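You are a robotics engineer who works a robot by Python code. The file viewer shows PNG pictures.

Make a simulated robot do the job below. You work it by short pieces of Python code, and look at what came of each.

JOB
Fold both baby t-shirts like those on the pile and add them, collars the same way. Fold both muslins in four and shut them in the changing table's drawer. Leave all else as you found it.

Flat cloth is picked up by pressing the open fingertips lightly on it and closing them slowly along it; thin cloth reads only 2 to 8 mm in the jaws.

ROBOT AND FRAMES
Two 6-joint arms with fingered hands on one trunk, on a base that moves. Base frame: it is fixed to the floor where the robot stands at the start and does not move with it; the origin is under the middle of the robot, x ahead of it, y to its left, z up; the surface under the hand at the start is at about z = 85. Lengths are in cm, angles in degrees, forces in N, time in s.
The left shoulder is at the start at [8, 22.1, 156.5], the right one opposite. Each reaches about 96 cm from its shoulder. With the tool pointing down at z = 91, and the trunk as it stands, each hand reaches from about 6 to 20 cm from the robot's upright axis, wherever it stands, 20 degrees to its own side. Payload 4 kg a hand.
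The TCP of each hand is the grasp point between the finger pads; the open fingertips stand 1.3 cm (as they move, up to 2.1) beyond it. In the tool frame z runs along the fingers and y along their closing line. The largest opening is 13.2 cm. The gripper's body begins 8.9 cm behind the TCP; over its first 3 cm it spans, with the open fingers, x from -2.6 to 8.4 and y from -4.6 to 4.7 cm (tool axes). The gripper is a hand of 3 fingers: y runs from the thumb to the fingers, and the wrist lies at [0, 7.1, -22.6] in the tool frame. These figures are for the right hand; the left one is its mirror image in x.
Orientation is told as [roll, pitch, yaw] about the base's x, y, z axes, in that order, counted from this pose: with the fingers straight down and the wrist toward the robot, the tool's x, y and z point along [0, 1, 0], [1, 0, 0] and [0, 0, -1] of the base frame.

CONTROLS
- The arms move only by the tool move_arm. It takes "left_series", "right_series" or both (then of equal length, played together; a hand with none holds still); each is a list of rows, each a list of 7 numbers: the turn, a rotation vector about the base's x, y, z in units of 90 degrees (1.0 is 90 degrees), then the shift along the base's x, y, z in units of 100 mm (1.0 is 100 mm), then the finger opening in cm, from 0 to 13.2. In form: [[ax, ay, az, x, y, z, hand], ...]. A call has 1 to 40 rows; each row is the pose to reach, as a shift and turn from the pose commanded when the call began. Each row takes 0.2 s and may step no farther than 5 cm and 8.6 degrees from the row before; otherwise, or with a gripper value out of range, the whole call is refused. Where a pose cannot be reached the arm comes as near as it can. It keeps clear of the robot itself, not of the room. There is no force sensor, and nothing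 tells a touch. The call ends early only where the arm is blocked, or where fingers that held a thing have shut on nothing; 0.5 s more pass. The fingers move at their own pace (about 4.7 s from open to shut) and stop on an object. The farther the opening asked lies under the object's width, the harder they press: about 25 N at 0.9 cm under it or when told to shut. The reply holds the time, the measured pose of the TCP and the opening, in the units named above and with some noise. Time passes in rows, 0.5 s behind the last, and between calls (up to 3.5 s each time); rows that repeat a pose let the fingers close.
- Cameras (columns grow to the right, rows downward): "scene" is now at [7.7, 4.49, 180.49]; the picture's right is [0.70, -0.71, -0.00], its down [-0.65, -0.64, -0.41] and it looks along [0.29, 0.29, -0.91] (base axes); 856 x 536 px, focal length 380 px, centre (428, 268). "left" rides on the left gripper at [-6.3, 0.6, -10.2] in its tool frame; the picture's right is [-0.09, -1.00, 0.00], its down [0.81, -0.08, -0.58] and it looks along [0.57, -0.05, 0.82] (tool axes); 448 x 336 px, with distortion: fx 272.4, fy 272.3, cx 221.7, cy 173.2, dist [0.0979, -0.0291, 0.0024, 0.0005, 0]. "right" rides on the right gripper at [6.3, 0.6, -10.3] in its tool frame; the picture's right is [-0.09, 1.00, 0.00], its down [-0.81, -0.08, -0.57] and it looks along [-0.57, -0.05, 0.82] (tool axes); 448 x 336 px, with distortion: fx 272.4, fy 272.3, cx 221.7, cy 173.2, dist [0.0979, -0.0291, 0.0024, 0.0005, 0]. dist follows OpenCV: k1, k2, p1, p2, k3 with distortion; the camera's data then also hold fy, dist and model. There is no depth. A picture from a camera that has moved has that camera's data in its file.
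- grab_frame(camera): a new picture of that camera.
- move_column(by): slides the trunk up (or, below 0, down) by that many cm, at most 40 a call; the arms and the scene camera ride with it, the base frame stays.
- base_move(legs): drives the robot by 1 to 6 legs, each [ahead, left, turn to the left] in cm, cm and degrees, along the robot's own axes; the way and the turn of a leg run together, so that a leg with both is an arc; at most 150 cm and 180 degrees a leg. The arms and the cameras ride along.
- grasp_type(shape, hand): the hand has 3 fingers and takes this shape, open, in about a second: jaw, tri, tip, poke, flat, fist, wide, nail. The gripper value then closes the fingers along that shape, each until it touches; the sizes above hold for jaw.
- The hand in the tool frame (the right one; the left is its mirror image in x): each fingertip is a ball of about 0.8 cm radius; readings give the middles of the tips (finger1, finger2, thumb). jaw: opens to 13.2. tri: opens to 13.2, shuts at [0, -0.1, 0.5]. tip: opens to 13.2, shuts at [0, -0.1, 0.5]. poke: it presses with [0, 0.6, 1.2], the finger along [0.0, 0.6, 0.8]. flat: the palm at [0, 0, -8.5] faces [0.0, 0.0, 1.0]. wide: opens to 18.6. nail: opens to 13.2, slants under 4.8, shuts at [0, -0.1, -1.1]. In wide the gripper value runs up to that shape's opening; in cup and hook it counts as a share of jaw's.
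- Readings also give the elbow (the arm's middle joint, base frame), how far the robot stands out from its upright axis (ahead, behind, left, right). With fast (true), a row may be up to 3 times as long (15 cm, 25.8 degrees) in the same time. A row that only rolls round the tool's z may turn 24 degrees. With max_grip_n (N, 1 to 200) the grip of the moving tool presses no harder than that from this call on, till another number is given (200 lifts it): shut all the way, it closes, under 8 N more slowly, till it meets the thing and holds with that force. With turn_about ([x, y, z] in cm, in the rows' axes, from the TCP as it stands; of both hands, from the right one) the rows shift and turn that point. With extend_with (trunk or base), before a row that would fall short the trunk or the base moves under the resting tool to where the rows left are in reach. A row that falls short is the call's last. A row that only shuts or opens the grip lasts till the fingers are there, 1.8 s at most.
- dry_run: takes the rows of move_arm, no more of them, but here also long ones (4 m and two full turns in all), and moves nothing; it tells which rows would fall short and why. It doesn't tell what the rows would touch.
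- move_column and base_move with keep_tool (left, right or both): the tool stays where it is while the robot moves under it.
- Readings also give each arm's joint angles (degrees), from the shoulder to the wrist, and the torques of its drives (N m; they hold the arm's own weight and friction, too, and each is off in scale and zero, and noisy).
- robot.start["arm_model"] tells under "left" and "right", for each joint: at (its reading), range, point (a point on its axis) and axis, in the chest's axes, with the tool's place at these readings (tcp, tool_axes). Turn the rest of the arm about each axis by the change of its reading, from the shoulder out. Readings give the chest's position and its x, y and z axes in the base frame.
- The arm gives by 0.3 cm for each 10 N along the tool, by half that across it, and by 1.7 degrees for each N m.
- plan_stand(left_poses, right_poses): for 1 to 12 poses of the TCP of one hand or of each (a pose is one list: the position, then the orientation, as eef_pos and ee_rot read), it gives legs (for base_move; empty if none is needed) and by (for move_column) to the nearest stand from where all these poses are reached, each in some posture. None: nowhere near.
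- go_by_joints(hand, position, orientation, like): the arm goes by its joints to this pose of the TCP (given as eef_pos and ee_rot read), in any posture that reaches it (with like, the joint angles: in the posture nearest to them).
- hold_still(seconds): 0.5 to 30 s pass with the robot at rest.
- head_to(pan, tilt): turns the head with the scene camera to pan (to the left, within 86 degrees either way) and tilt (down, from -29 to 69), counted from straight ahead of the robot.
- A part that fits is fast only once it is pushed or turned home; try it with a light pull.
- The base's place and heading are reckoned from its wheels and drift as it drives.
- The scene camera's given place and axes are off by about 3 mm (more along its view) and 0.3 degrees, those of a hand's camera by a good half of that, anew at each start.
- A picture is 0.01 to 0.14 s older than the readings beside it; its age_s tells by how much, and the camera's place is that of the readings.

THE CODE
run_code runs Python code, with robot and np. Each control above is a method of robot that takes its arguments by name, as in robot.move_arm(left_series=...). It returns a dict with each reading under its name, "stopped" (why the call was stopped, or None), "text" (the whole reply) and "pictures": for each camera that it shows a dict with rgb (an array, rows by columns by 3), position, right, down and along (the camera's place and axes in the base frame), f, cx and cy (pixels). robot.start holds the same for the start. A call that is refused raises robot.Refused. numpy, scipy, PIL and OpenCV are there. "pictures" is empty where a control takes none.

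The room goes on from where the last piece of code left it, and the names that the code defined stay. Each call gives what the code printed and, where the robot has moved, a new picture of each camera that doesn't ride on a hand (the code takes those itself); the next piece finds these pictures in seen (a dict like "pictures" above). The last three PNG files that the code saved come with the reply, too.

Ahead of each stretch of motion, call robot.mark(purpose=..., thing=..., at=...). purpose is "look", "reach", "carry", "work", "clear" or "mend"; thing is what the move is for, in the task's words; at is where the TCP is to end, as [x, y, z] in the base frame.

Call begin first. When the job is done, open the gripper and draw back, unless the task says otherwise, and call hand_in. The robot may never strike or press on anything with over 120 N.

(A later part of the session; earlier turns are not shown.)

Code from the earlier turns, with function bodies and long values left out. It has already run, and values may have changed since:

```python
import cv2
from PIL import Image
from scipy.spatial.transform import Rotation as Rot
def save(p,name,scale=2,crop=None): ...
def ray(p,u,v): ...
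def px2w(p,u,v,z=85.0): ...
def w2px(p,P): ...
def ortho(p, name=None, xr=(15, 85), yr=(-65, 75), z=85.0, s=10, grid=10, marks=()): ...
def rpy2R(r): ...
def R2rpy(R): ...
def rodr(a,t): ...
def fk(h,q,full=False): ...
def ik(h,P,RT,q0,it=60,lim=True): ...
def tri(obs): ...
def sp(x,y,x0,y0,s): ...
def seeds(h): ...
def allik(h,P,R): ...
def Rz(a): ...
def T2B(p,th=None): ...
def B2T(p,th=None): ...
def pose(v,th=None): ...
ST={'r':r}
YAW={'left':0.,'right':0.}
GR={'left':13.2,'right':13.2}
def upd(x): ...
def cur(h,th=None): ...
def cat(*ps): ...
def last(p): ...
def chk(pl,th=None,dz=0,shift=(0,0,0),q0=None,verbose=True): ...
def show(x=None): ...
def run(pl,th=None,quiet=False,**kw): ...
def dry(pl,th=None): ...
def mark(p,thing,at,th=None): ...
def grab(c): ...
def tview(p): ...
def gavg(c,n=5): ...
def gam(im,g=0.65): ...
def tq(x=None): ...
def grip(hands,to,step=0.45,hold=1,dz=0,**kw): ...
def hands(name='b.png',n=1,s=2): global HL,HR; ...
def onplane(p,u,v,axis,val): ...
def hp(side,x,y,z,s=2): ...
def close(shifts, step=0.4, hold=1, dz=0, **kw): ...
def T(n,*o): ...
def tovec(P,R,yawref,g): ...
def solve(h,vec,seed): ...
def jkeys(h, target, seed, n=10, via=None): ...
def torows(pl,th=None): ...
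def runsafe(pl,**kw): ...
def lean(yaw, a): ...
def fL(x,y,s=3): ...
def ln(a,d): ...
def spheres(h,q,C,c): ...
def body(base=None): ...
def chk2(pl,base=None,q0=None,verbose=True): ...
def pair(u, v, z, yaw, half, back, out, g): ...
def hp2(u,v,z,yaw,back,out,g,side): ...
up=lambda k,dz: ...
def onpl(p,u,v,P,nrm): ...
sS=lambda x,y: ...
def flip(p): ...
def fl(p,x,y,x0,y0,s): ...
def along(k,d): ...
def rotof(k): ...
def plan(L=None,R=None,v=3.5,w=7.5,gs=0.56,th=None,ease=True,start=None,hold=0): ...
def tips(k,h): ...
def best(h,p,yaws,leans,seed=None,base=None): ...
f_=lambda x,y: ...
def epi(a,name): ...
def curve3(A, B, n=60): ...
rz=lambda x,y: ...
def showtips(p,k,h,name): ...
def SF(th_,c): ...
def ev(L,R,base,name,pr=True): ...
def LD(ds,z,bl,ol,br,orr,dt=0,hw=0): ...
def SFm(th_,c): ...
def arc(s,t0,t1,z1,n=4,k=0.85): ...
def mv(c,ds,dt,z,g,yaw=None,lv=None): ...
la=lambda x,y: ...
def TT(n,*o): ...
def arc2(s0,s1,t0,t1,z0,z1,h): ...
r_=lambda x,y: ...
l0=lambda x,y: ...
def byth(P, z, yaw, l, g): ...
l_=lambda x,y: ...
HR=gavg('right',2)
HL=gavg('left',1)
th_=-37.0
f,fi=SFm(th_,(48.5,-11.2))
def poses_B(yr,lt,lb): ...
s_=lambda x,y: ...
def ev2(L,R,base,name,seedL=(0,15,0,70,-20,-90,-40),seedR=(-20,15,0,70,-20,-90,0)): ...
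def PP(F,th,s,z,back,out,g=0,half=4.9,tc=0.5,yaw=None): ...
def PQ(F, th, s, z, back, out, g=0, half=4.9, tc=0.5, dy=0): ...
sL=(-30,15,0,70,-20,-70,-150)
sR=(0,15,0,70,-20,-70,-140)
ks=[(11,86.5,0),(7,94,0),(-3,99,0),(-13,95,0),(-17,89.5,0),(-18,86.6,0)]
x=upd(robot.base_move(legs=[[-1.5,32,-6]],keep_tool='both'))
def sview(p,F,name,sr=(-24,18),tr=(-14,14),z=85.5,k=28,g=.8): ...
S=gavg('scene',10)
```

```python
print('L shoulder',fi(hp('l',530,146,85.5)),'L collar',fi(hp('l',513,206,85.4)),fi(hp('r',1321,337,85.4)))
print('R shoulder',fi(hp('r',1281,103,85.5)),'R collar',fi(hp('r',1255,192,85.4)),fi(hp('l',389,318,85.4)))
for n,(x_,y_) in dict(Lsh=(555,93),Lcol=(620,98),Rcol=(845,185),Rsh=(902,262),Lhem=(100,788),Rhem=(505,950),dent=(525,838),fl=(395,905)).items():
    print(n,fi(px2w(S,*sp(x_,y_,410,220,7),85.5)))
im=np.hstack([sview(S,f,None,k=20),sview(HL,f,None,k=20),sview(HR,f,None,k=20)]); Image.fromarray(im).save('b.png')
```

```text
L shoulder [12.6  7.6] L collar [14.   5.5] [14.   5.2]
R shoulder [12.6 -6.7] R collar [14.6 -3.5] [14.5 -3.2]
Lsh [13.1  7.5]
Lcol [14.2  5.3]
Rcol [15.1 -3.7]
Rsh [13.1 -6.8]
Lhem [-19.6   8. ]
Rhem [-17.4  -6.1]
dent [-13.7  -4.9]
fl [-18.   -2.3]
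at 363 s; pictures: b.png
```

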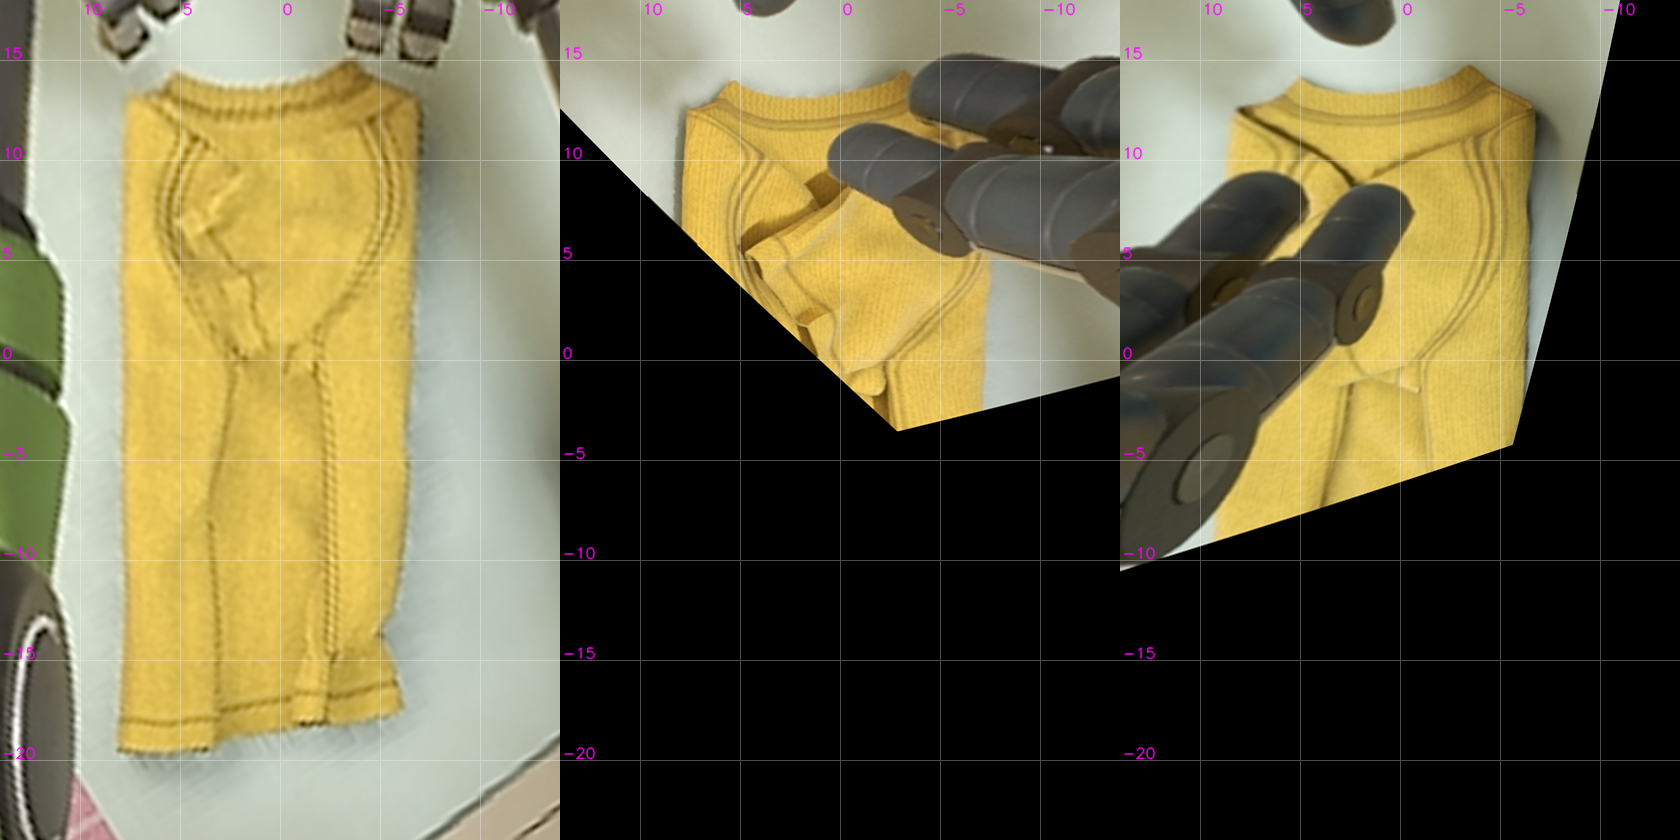

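```python
def PQ2(F,th,s,z,back,g=0,half=5.4,tc=0.5,dy=7,oL=7,oR=12,ds=0):
    return ([*F(s+ds,tc+half),z,th-180+dy,*(np.array(ln(back,th+180))+ln(oL,th+90)),g],[*F(s-ds,tc-half),z,th+180-dy,*(np.array(ln(back,th+180))+ln(oR,th-90)),g])
def two(*K): return [k[0] for k in K],[k[1] for k in K]
pl=plan(*two(PQ2(f,th_,11.5,89.5,3,3.8),PQ2(f,th_,11.5,87.3,3,3.8)),v=3)
chk2(pl); d=dry(pl)
pf=plan(*two(PQ2(f,th_,11.5,86.3,3),PQ2(f,th_,7,94,0),PQ2(f,th_,-3,99,0),PQ2(f,th_,-12,95,0),PQ2(f,th_,-16,89,0),PQ2(f,th_,-18.5,86.6,0)),start=last(pl),v=3)
chk2(cat(pl,pf)); d=dry(cat(pl,pf))
print(tips(pl['left'][-1],'left'),[fi(p) for p in tips(pl['left'][-1],'left')],[fi(p) for p in tips(pl['right'][-1],'right')])
```

```text
left 8 rows; bad [] err 0.0 min [ -35.   37.   36.  -18.  -64. -167.] max [ -34.   41.   55.   -1.  -34. -134.] step 8.0
right 8 rows; bad [] err 0.0 min [   4.    5.   90.  -17.  -74. -144.] max [   5.    7.  104.  -14.  -55. -137.] step 5.0
  gap (np.float64(0.8), 0, 'wrist', 'wrist') rightmost (np.float64(-30.8), 0, 'cam') lowest (np.float64(94.5), 7, 'cam')
every row is in reach
left fingertips at the last pose, as now bent (base frame): [[59.9, 10.6, 86.6], [59.5, 8.2, 86.9], [64.4, 8.7, 87.1]]
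right fingertips at the last pose, as now bent (base frame): [[56.4, -1.3, 86.6], [57.3, 0.9, 87.1], [61.3, -2.1, 87.0]]
left 30 rows; bad [] err 0.0 min [ -36.  -11.   31.  -18.  -74. -168.] max [ -34.   42.  110.   -1.  -31. -134.] step 12.0
right 30 rows; bad [] err 0.0 min [ -36.  -27.   89.  -36.  -81. -144.] max [  5.   7. 129. -14. -54. -96.] step 6.0
  gap (np.float64(0.8), 0, 'wrist', 'wrist') rightmost (np.float64(-30.8), 0, 'cam') lowest (np.float64(93.5), 14, 'cam')
every row is in reach
left fingertips at the last pose, as now bent (base frame): [[31.1, 19.1, 86.1], [30.7, 16.7, 86.3], [35.6, 17.1, 86.2]]
right fingertips at the last pose, as now bent (base frame): [[27.6, 7.2, 86.0], [28.5, 9.4, 86.5], [32.5, 6.3, 86.2]]
[[ 58.3 -13.2  86.9]
 [ 59.5 -11.1  86.6]
 [ 63.6 -14.8  87. ]] [array([9. , 4.3]), array([8.7, 6.7]), array([14.2,  6.2])] [array([ 8.7, -5.6]), array([ 9. , -3.3]), array([14.2, -5.2])]
at 363 s; pictures: scene
```

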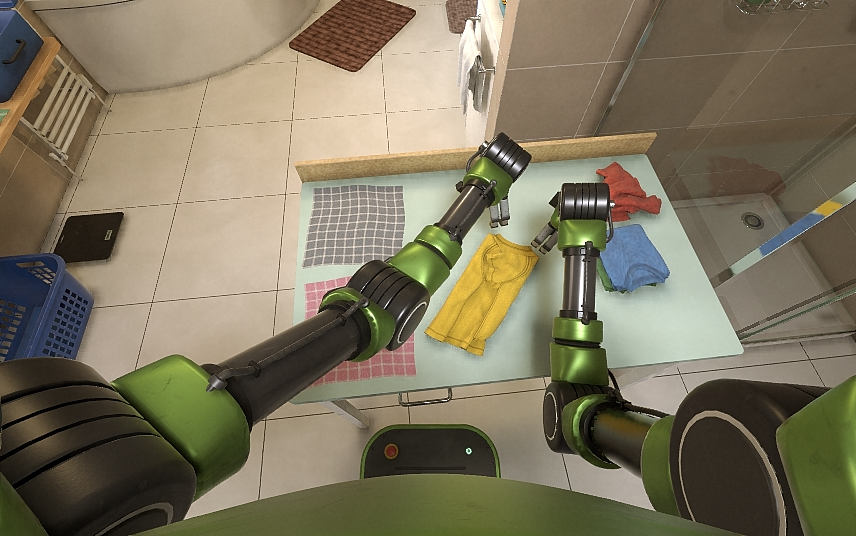

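```python
kw=dict(oL=7,oR=8)
pl=plan(*two(PQ2(f,th_,11.6,90,0,3.8,**kw),PQ2(f,th_,11.6,86.35,0,3.8,**kw)),v=3)
chk2(pl); d=dry(pl)
if 'would fall short' not in d['text']:
    mark('reach','yellow t-shirt',[*f(11.6,0.5),86.3])
    run(pl); tq(); hands('h.png',2)
```

```text
left 8 rows; bad [] err 0.0 min [ -35.   39.   20.  -18.  -64. -168.] max [ -33.   48.   54.   -1.  -29. -134.] step 9.0
right 8 rows; bad [] err 0.0 min [   3.    7.   86.  -19.  -74. -144.] max [   5.    8.  104.  -14.  -58. -137.] step 4.0
  gap (np.float64(-0.0), 4, 'wrist', 'wrist') rightmost (np.float64(-30.8), 0, 'cam') lowest (np.float64(93.9), 7, 'palm')
every row is in reach
left fingertips at the last pose, as now bent (base frame): [[60.0, 10.6, 85.8], [59.6, 8.2, 86.1], [64.5, 8.6, 86.0]]
right fingertips at the last pose, as now bent (base frame): [[56.5, -1.4, 85.8], [57.3, 0.9, 86.1], [61.3, -2.2, 86.0]]
t 365.0 stopped: None chest [ -0.4  10.  147. ]
  left [  61.37  -13.48   86.72 -210.24    4.31    5.59] w 3.78 q [-33.7, 48.1, 0.0, 21.5, -0.9, -29.9, -167.6]
  right [ 54.79 -22.    86.77 136.23  -4.88  -6.54] w 3.71 q [3.4, 7.4, 0.0, 87.1, -18.2, -58.8, -138.0]
    left tq [1.96, 16.3, 0.55, 5.78, -0.26, 0.5, -0.04] tips [[-1.19, 2.75, 0.51], [1.23, 2.63, 0.59], [0.06, -2.81, 0.4]]
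    right tq [-0.65, 8.14, 0.17, 5.08, -0.11, 0.3, -0.06] tips [[1.22, 2.74, 0.42], [-1.2, 2.63, 0.47], [-0.05, -2.83, 0.46]]
at 365 s; pictures: scene, h.png
```

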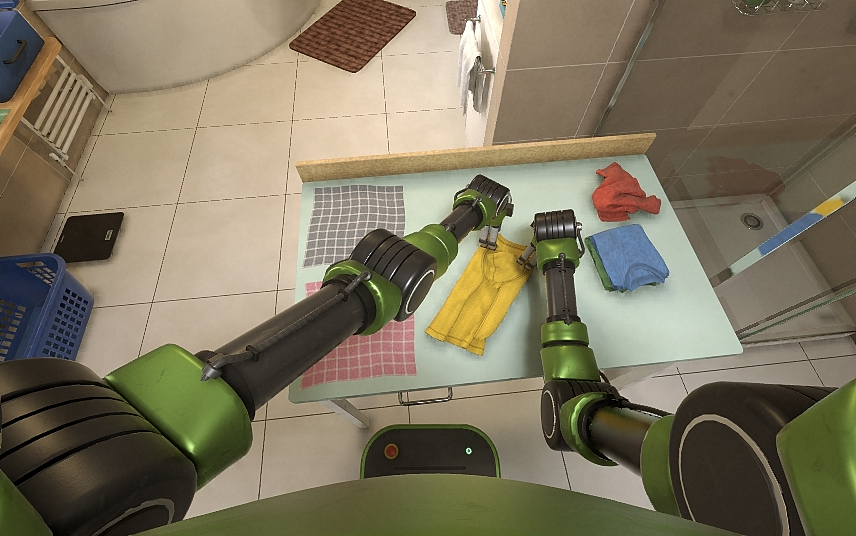

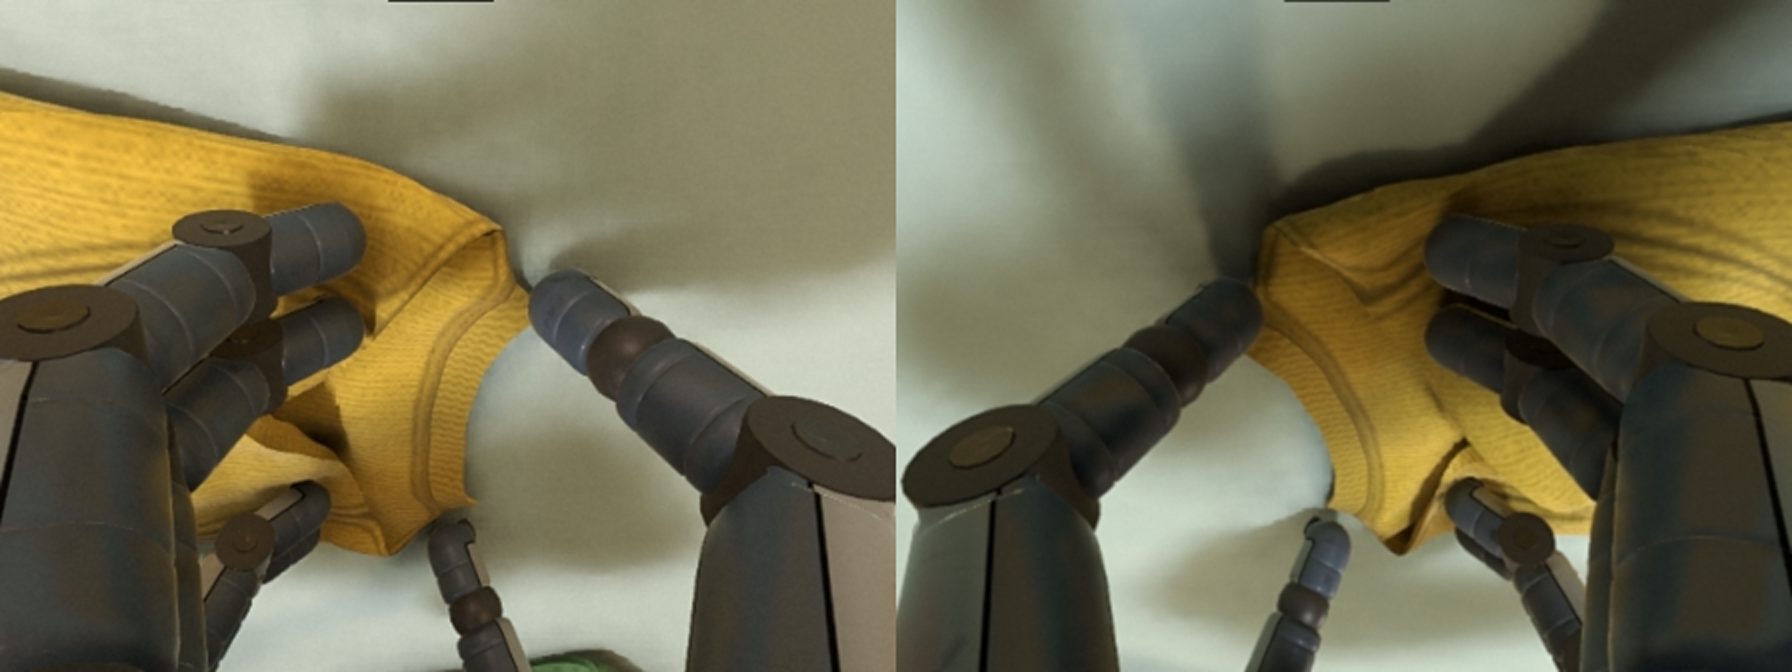

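```python
k1=PQ2(f,th_,11.5,86.3,-4,3.7,**kw); k2=PQ2(f,th_,10.6,86.35,-4,0,**kw)
p1=plan(*two(k1),v=1,w=3,ease=False); p2=plan(*two(k2),start=last(p1),gs=0.4,ease=False,hold=1)
pl=cat(p1,p2); chk2(pl); d=dry(pl)
if 'would fall short' not in d['text']:
    mark('work','yellow t-shirt',[*f(10.6,0.5),86.3])
    run(pl,max_grip_n=18); tq(); hands('h.png',2)
```

```text
left 13 rows; bad [0, 1, 2, 3, 4, 5, 6, 7, 8, 9, 10, 11, 12] err 2.6 min [ -33.   47.   15.   -0.  -35. -168.] max [ -33.   51.   23.   -0.  -31. -168.] step 4.0
right 13 rows; bad [] err 0.0 min [   4.    9.   83.  -17.  -62. -140.] max [   4.   10.   85.  -16.  -60. -139.] step 1.0
  gap (np.float64(0.1), 12, 'wrist', 'wrist') rightmost (np.float64(-30.3), 1, 'cam') lowest (np.float64(93.9), 9, 'palm')
left hand would fall short: row 2, 3, 4, 5, 6, 7, 8 (row 2: the arm is stretched; short by 0.4 cm and 3.0 degrees; the last pose is in reach with the trunk moved by -15.0 cm; with extend_with the robot looks for a place from which the rows are in reach)
left fingertips at the last pose, as now bent (base frame): [[58.5, 10.9, 85.6], [58.2, 8.6, 85.9], [63.7, 8.9, 85.4]]
right fingertips at the last pose, as now bent (base frame): [[55.2, -1.0, 85.6], [56.1, 1.2, 85.9], [60.7, -2.1, 85.4]]
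at 365 s; pictures: scene
```

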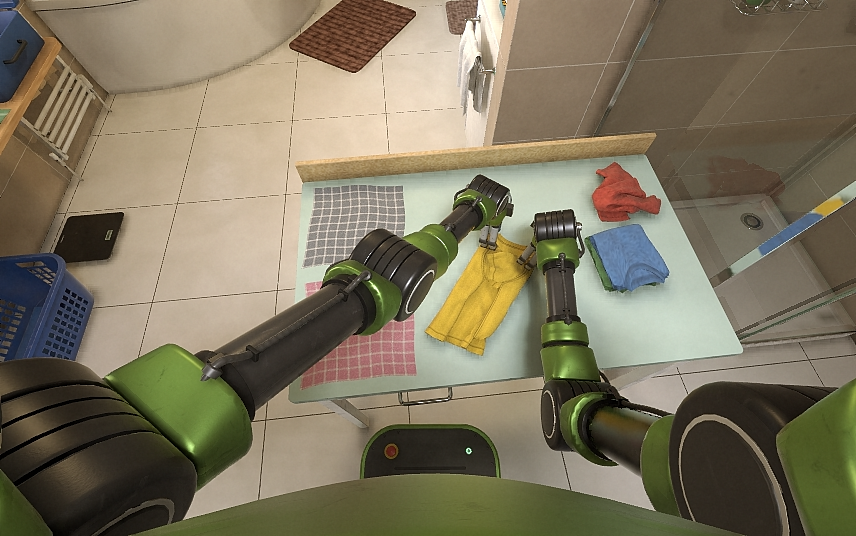

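```python
CMD={}
def torows(pl,th=None,frm=None):
    a={}
    for h,K in pl.items():
        x=ST['r']
        if frm is not None and h in frm: P0_,R0_=pose(frm[h],th)
        else: P0_=np.array(x[h+'_eef_pos']); R0_=rpy2R(x[h+'_ee_rot'])
        rows=[]; prev=np.zeros(3)
        for k in K:
            P,R=pose(k,th); rv=Rot.from_matrix(R@R0_.T).as_rotvec(); n=np.linalg.norm(rv)
            if n>1e-6:
                alt=rv*(1-2*np.pi/n)
                if np.linalg.norm(alt-prev)<np.linalg.norm(rv-prev): rv=alt
            prev=rv
            rows.append([float(z) for z in np.r_[rv/(np.pi/2),(P-P0_)/10,np.clip(k[6],0,13.2)]])
        a[h+'_series']=rows
    return a
def run(pl,th=None,quiet=False,c=False,**kw):
    # c=True: rows count from the last commanded pose (hand in contact)
    n=len(next(iter(pl.values())))
    nch=int(np.ceil(n/40)); b=np.linspace(0,n,nch+1).round().astype(int)
    for i,j in zip(b[:-1],b[1:]):
        sub={h:K[i:j] for h,K in pl.items()}
        x=upd(robot.move_arm(**torows(sub,th,dict(CMD) if (c or i>0) else None),**kw))
        for h,K in sub.items(): YAW[h]=K[-1][3]; GR[h]=K[-1][6]; CMD[h]=np.array(K[-1])
        if x['stopped']: print('STOPPED',x['stopped']); break
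    if not quiet: show(x)
    return x
def dry(pl,th=None,c=False,pr=True):
    n=len(next(iter(pl.values()))); idx=np.unique(np.linspace(0,n-1,min(n,40)).round().astype(int))
    x=robot.dry_run(**torows({h:K[idx] for h,K in pl.items()},th,dict(CMD) if c else None))
    if pr: print('\n'.join(l for l in x['text'].split('\n') if 'fingertips at' not in l)[:900])
    return x
def ok(pl,c=False): return 'would fall short' not in dry(pl,c=c)['text']
k0=PQ2(f,th_,11.6,86.35,0,3.8,**kw); CMD['left']=np.array(k0[0]); CMD['right']=np.array(k0[1])
k1=(PQ2(f,th_,11.45,86.25,-0.5,3.7,**kw)[0],PQ2(f,th_,11.5,86.3,-4,3.7,**kw)[1]); k2=(PQ2(f,th_,10.6,86.3,-1.5,0,**kw)[0],PQ2(f,th_,10.6,86.35,-4,0,**kw)[1])
p1=plan(*two(k1),v=1,w=3,ease=False,start=CMD); p2=plan(*two(k2),start=last(p1),gs=0.4,ease=False,hold=1)
pl=cat(p1,p2)
if ok(pl,True):
    mark('work','yellow t-shirt',[*f(10.6,0.5),86.3])
    run(pl,c=True,max_grip_n=18); tq(); hands('h.png',2)
```

```text
every row is in reach
t 368.2 stopped: None chest [ -0.2   9.9 147. ]
  left [  60.62  -12.94   86.53 -209.86    5.38    4.75] w 1.12 q [-33.8, 44.6, 0.0, 28.3, -1.4, -34.6, -167.0]
  right [ 54.08 -21.51  86.54 135.99  -1.81  -8.66] w 0.94 q [3.7, 8.1, 0.0, 86.8, -15.9, -62.2, -139.4]
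    left tq [0.7, 16.51, 0.36, 7.36, -0.21, 0.28, 0.05] tips [[-1.16, 1.06, 0.2], [1.15, 0.72, 0.32], [0.02, -0.52, 0.0]]
    right tq [-0.37, 7.77, -0.29, 6.23, -0.03, -0.23, 0.03] tips [[1.22, 0.88, 0.2], [-1.16, 0.69, 0.34], [-0.06, -0.49, 0.08]]
at 368 s; pictures: scene, h.png
```

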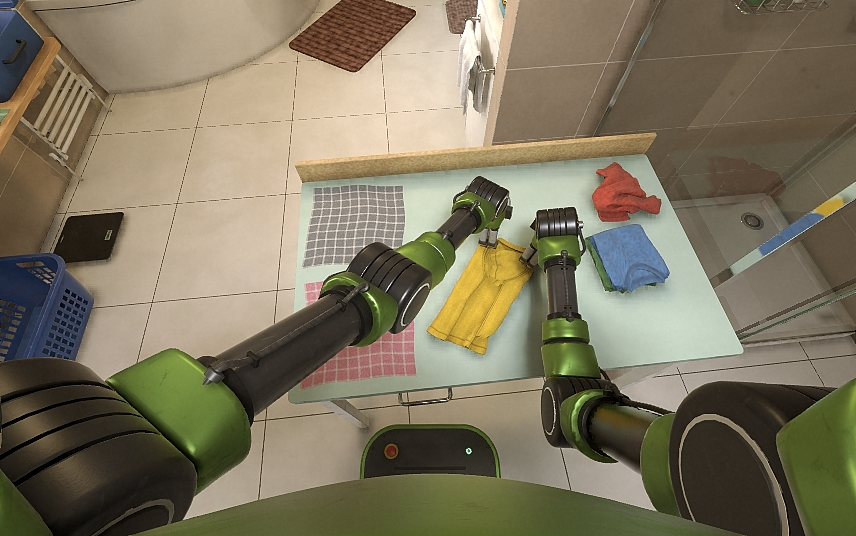

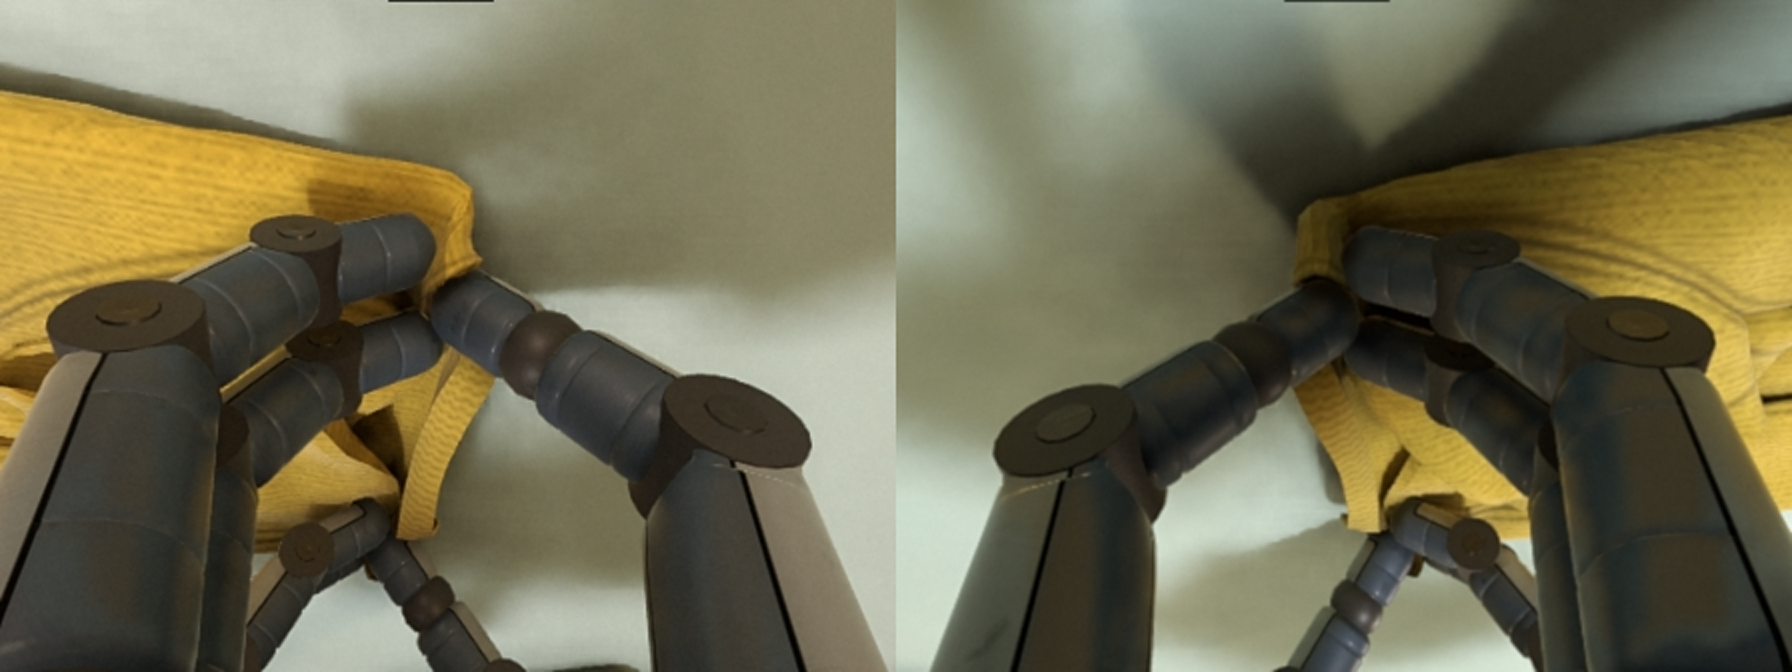

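```python
S=gavg('scene',4); i1=sview(S,f,None,k=20)
kf=dict(oL=7,oR=9,half=5.4)
pl=plan(*two(PQ2(f,th_,9.5,89.5,0,**kf),PQ2(f,th_,6,94,2,**kf),PQ2(f,th_,-3,98.3,5,tc=0.7,**kf),PQ2(f,th_,-11.5,95,8,tc=0.8,**kf),PQ2(f,th_,-14.5,90.5,8,tc=0.9,ds=-0.4,**kf)),v=2.6,start=CMD)
chk2(pl)
if ok(pl,True):
    mark('work','yellow t-shirt',[*f(-14.5,0.9),90.5])
    run(pl,c=True); hands('h.png',2); S=gavg('scene',4); Image.fromarray(np.hstack([i1,sview(S,f,None,k=20)])).save('b.png')
```

```text
left 15 rows; bad [] err 0.0 min [ -35.  -10.   36.   -3.  -67. -168.] max [ -34.   41.  112.   -1.  -39. -166.] step 14.0
right 15 rows; bad [] err 0.0 min [ -34.  -24.   89.  -43.  -79. -139.] max [   3.    7.  128.  -17.  -62. -101.] step 7.0
  gap (np.float64(0.2), 0, 'wrist', 'wrist') rightmost (np.float64(-29.4), 0, 'cam') lowest (np.float64(95.1), 0, 'palm')
every row is in reach
t 371.8 stopped: None chest [ -0.4  10.  147. ]
  left [  40.39    2.89   90.57 -210.31   -2.17   10.6 ] w 1.01 q [-35.3, -10.2, 0.0, 110.6, -2.8, -52.7, -165.4]
  right [ 34.52  -6.2   90.62 136.1  -11.9   -2.5 ] w 0.11 q [-34.1, -24.7, 0.0, 121.9, -42.8, -75.1, -100.9]
at 372 s; pictures: scene, h.png, b.png
```

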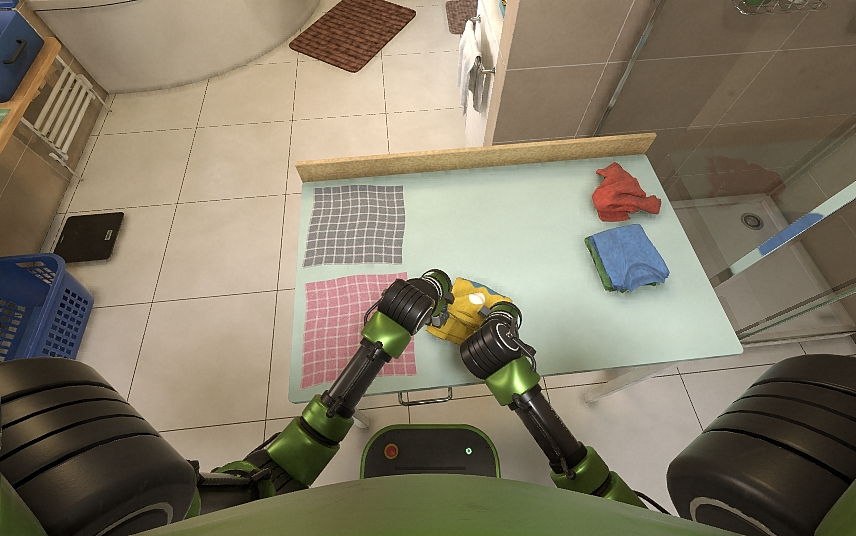

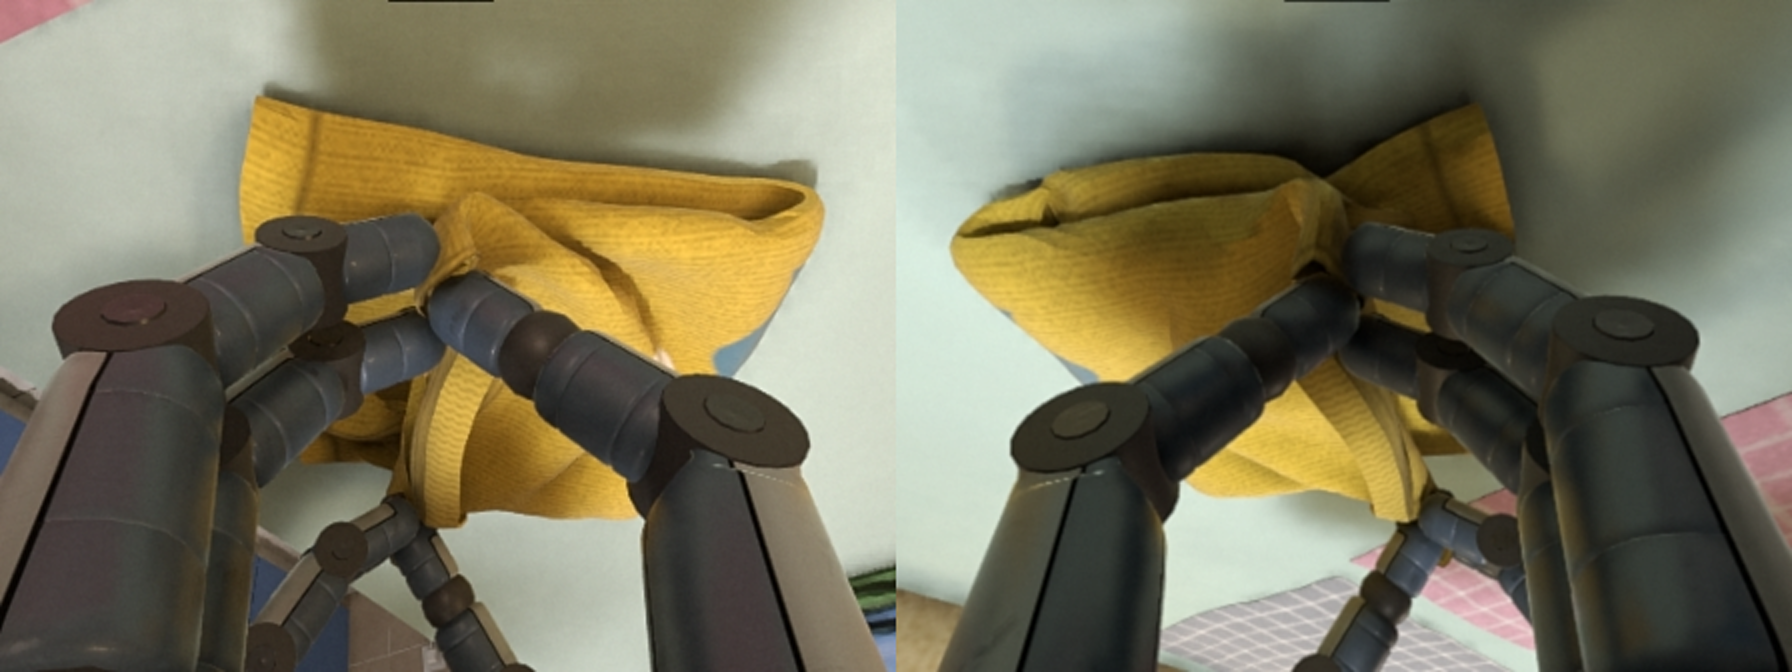

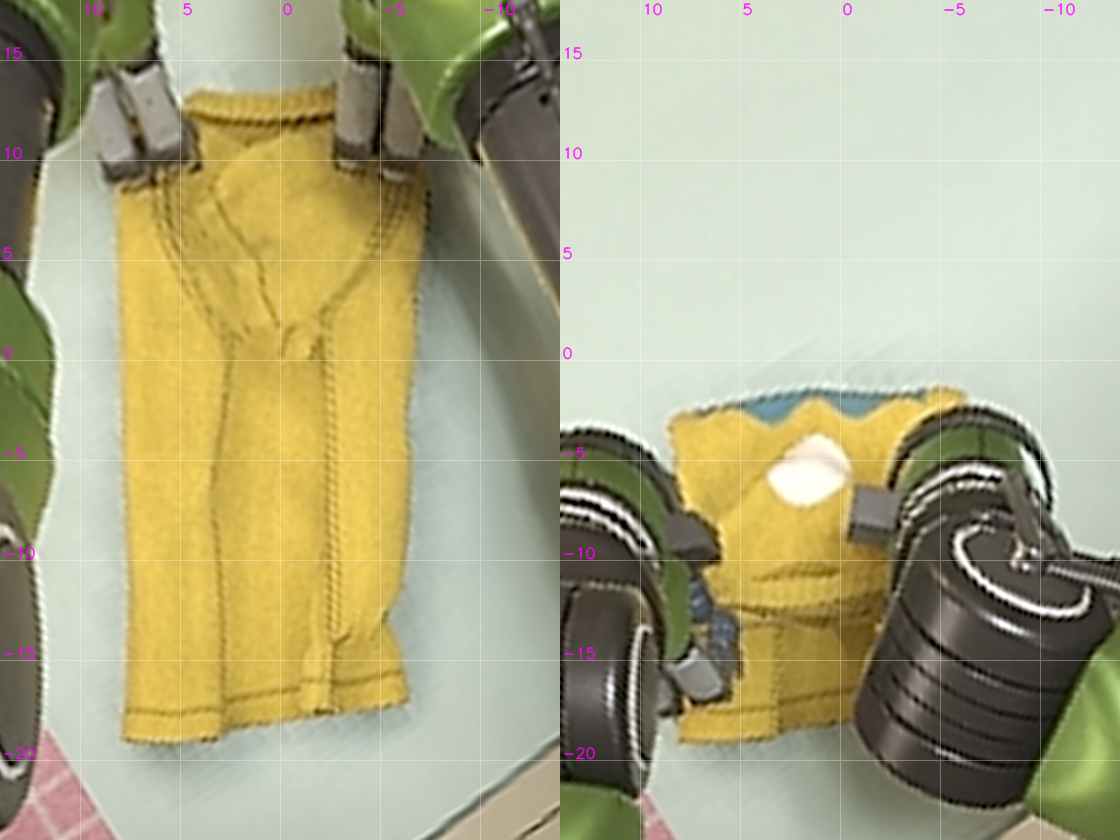

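```python
p1=plan(*two(PQ2(f,th_,-16.5,88.0,6,tc=0.9,ds=-1.0,**kf)),v=1.6)
p2=plan(*two(PQ2(f,th_,-17.4,88.1,4,2.2,tc=0.9,ds=-1.0,**kf),PQ2(f,th_,-17.4,89.0,2,4.4,tc=0.9,ds=-1.0,**kf)),start=last(p1),gs=0.55,ease=False)
pl=cat(p1,p2); chk2(pl)
if ok(pl):
    mark('work','yellow t-shirt',[*f(-17.4,0.9),89])
    run(pl); hands('h.png',3); S=gavg('scene',4); Image.fromarray(np.hstack([sview(S,f,None,k=20,z=86),sview(HL,f,None,k=20,z=86),sview(HR,f,None,k=20,z=86)])).save('b.png')
```

```text
left 13 rows; bad [] err 0.0 min [ -35.  -13.  109.   -3.  -57. -166.] max [ -35.  -11.  111.   -2.  -51. -165.] step 1.0
right 13 rows; bad [] err 0.0 min [ -36.  -25.  118.  -43.  -76. -102.] max [-34. -24. 121. -37. -74. -98.] step 1.0
  gap (np.float64(1.6), 12, 'wrist', 'wrist') rightmost (np.float64(-27.7), 5, 'elbow') lowest (np.float64(95.5), 3, 'cam')
every row is in reach
t 374.9 stopped: None chest [ -0.4  10.  147. ]
  left [  37.51    4.97   89.   -209.67    2.61    6.8 ] w 4.36 q [-35.7, -12.1, 0.0, 111.3, -2.9, -57.6, -164.9]
  right [ 32.7   -4.97  88.92 135.97  -6.97  -5.91] w 4.46 q [-33.8, -24.7, 0.0, 120.6, -37.2, -76.2, -101.9]
at 375 s; pictures: scene, h.png, b.png
```

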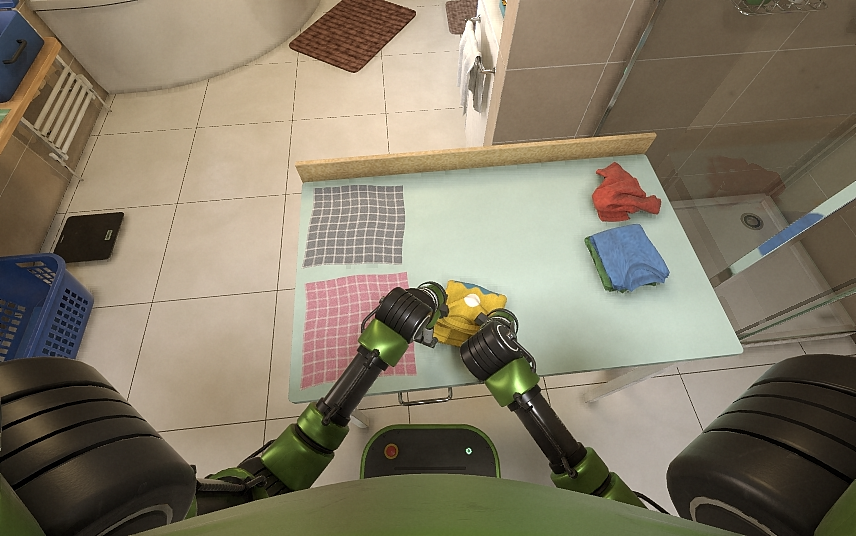

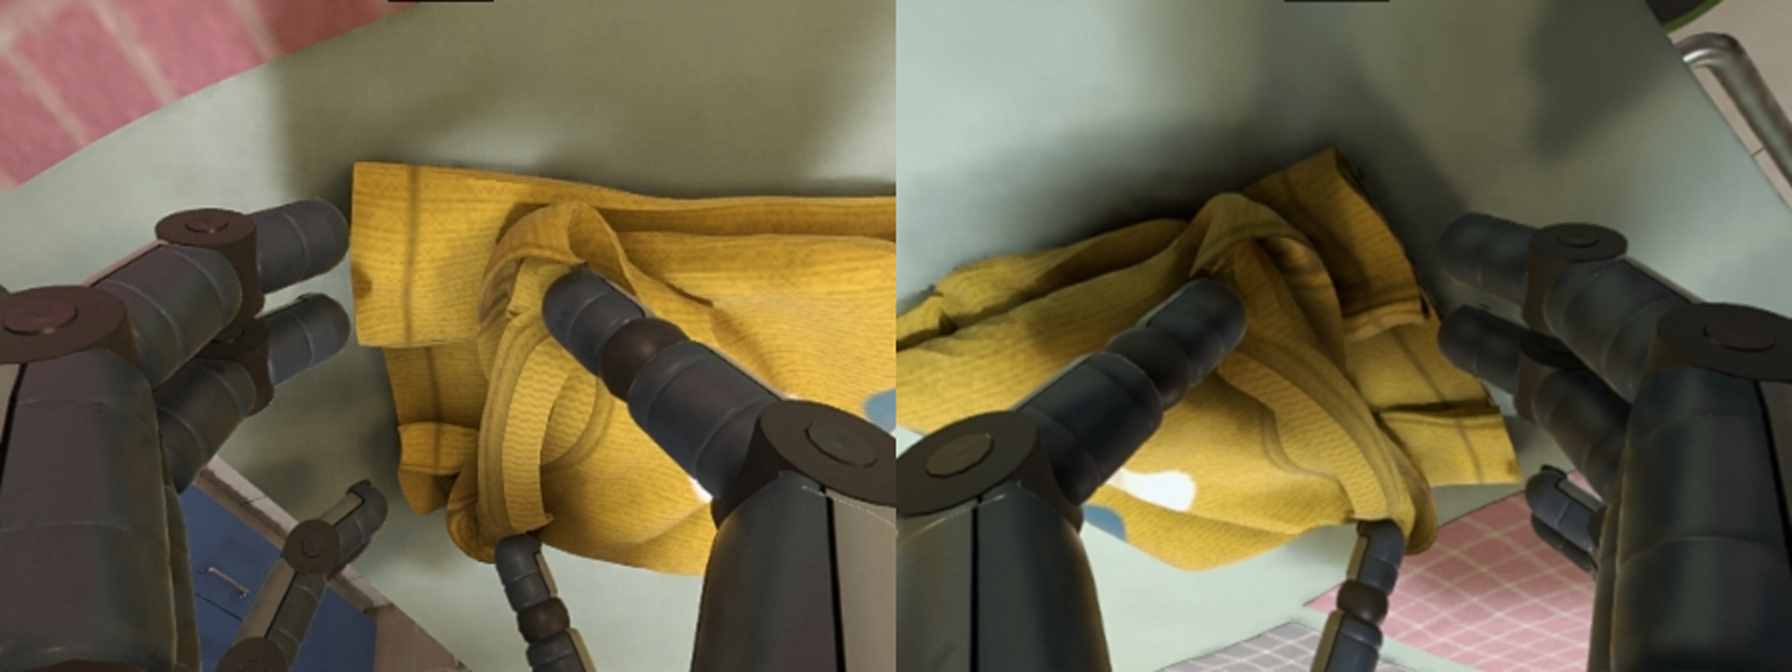

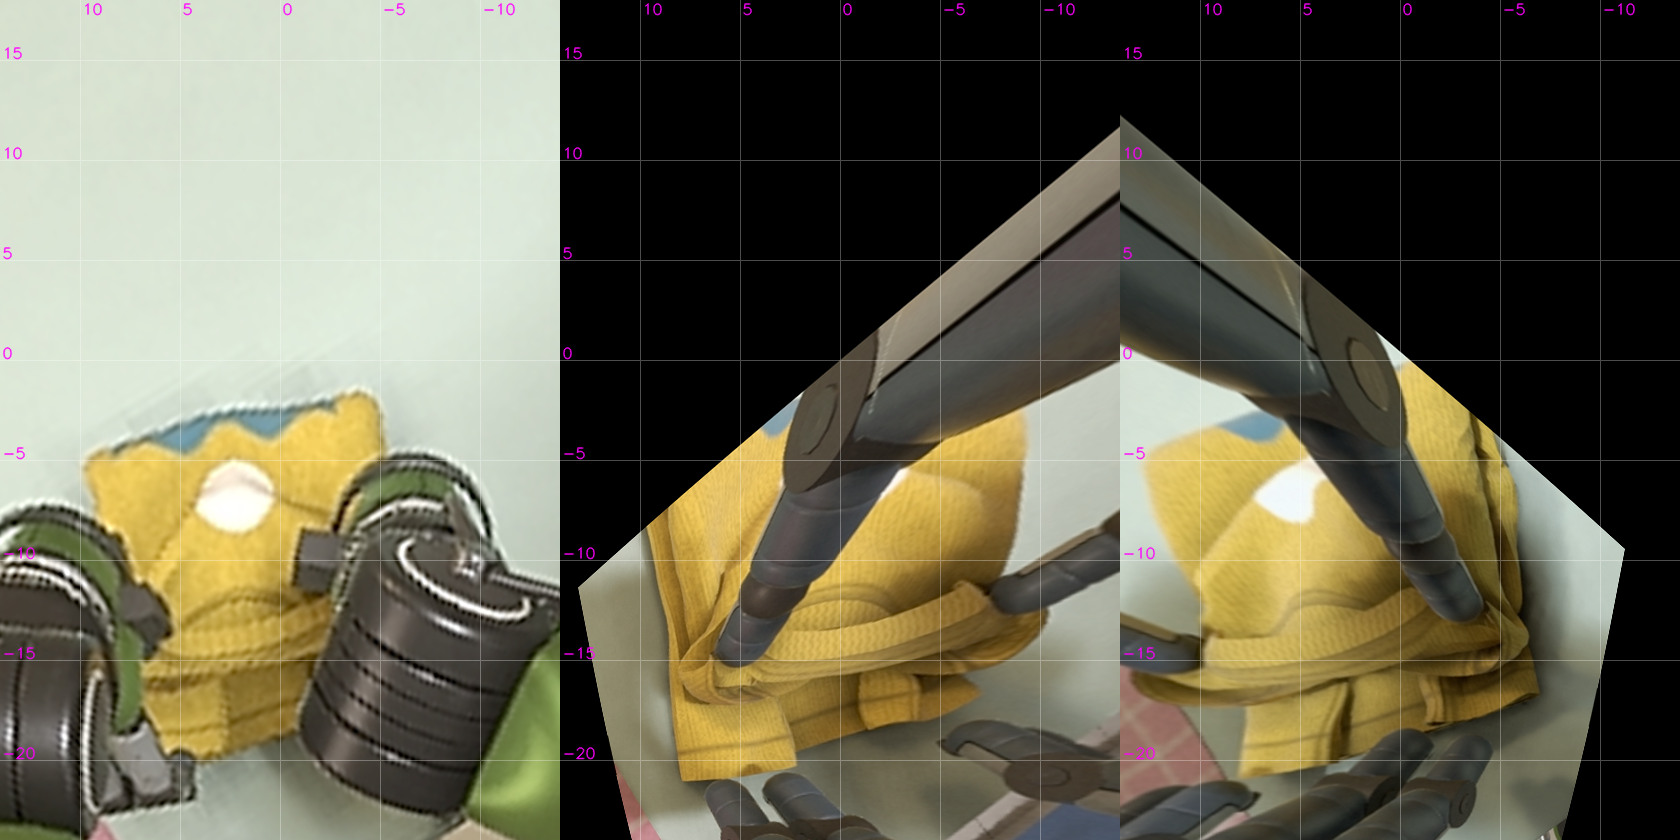

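```python
hands('h.png',6)
save(gam(HL['rgb'],.8),'a.png',5,crop=(150,60,400,310)); save(gam(HR['rgb'],.7),'b.png',5,crop=(80,60,330,310))
for h in('left','right'): print(h,[ (fi(p),p[2]) for p in tips(cur(h),h)])
```

```text
left [(array([-21.3,   4.7]), np.float64(88.6)), (array([-21.6,   7. ]), np.float64(88.3)), (array([-15.5,   6.6]), np.float64(88.7))]
right [(array([-19.4,  -5.3]), np.float64(88.2)), (array([-19.2,  -2.9]), np.float64(88.6)), (array([-13.4,  -4.8]), np.float64(88.6))]
at 375 s; pictures: h.png, a.png, b.png
```

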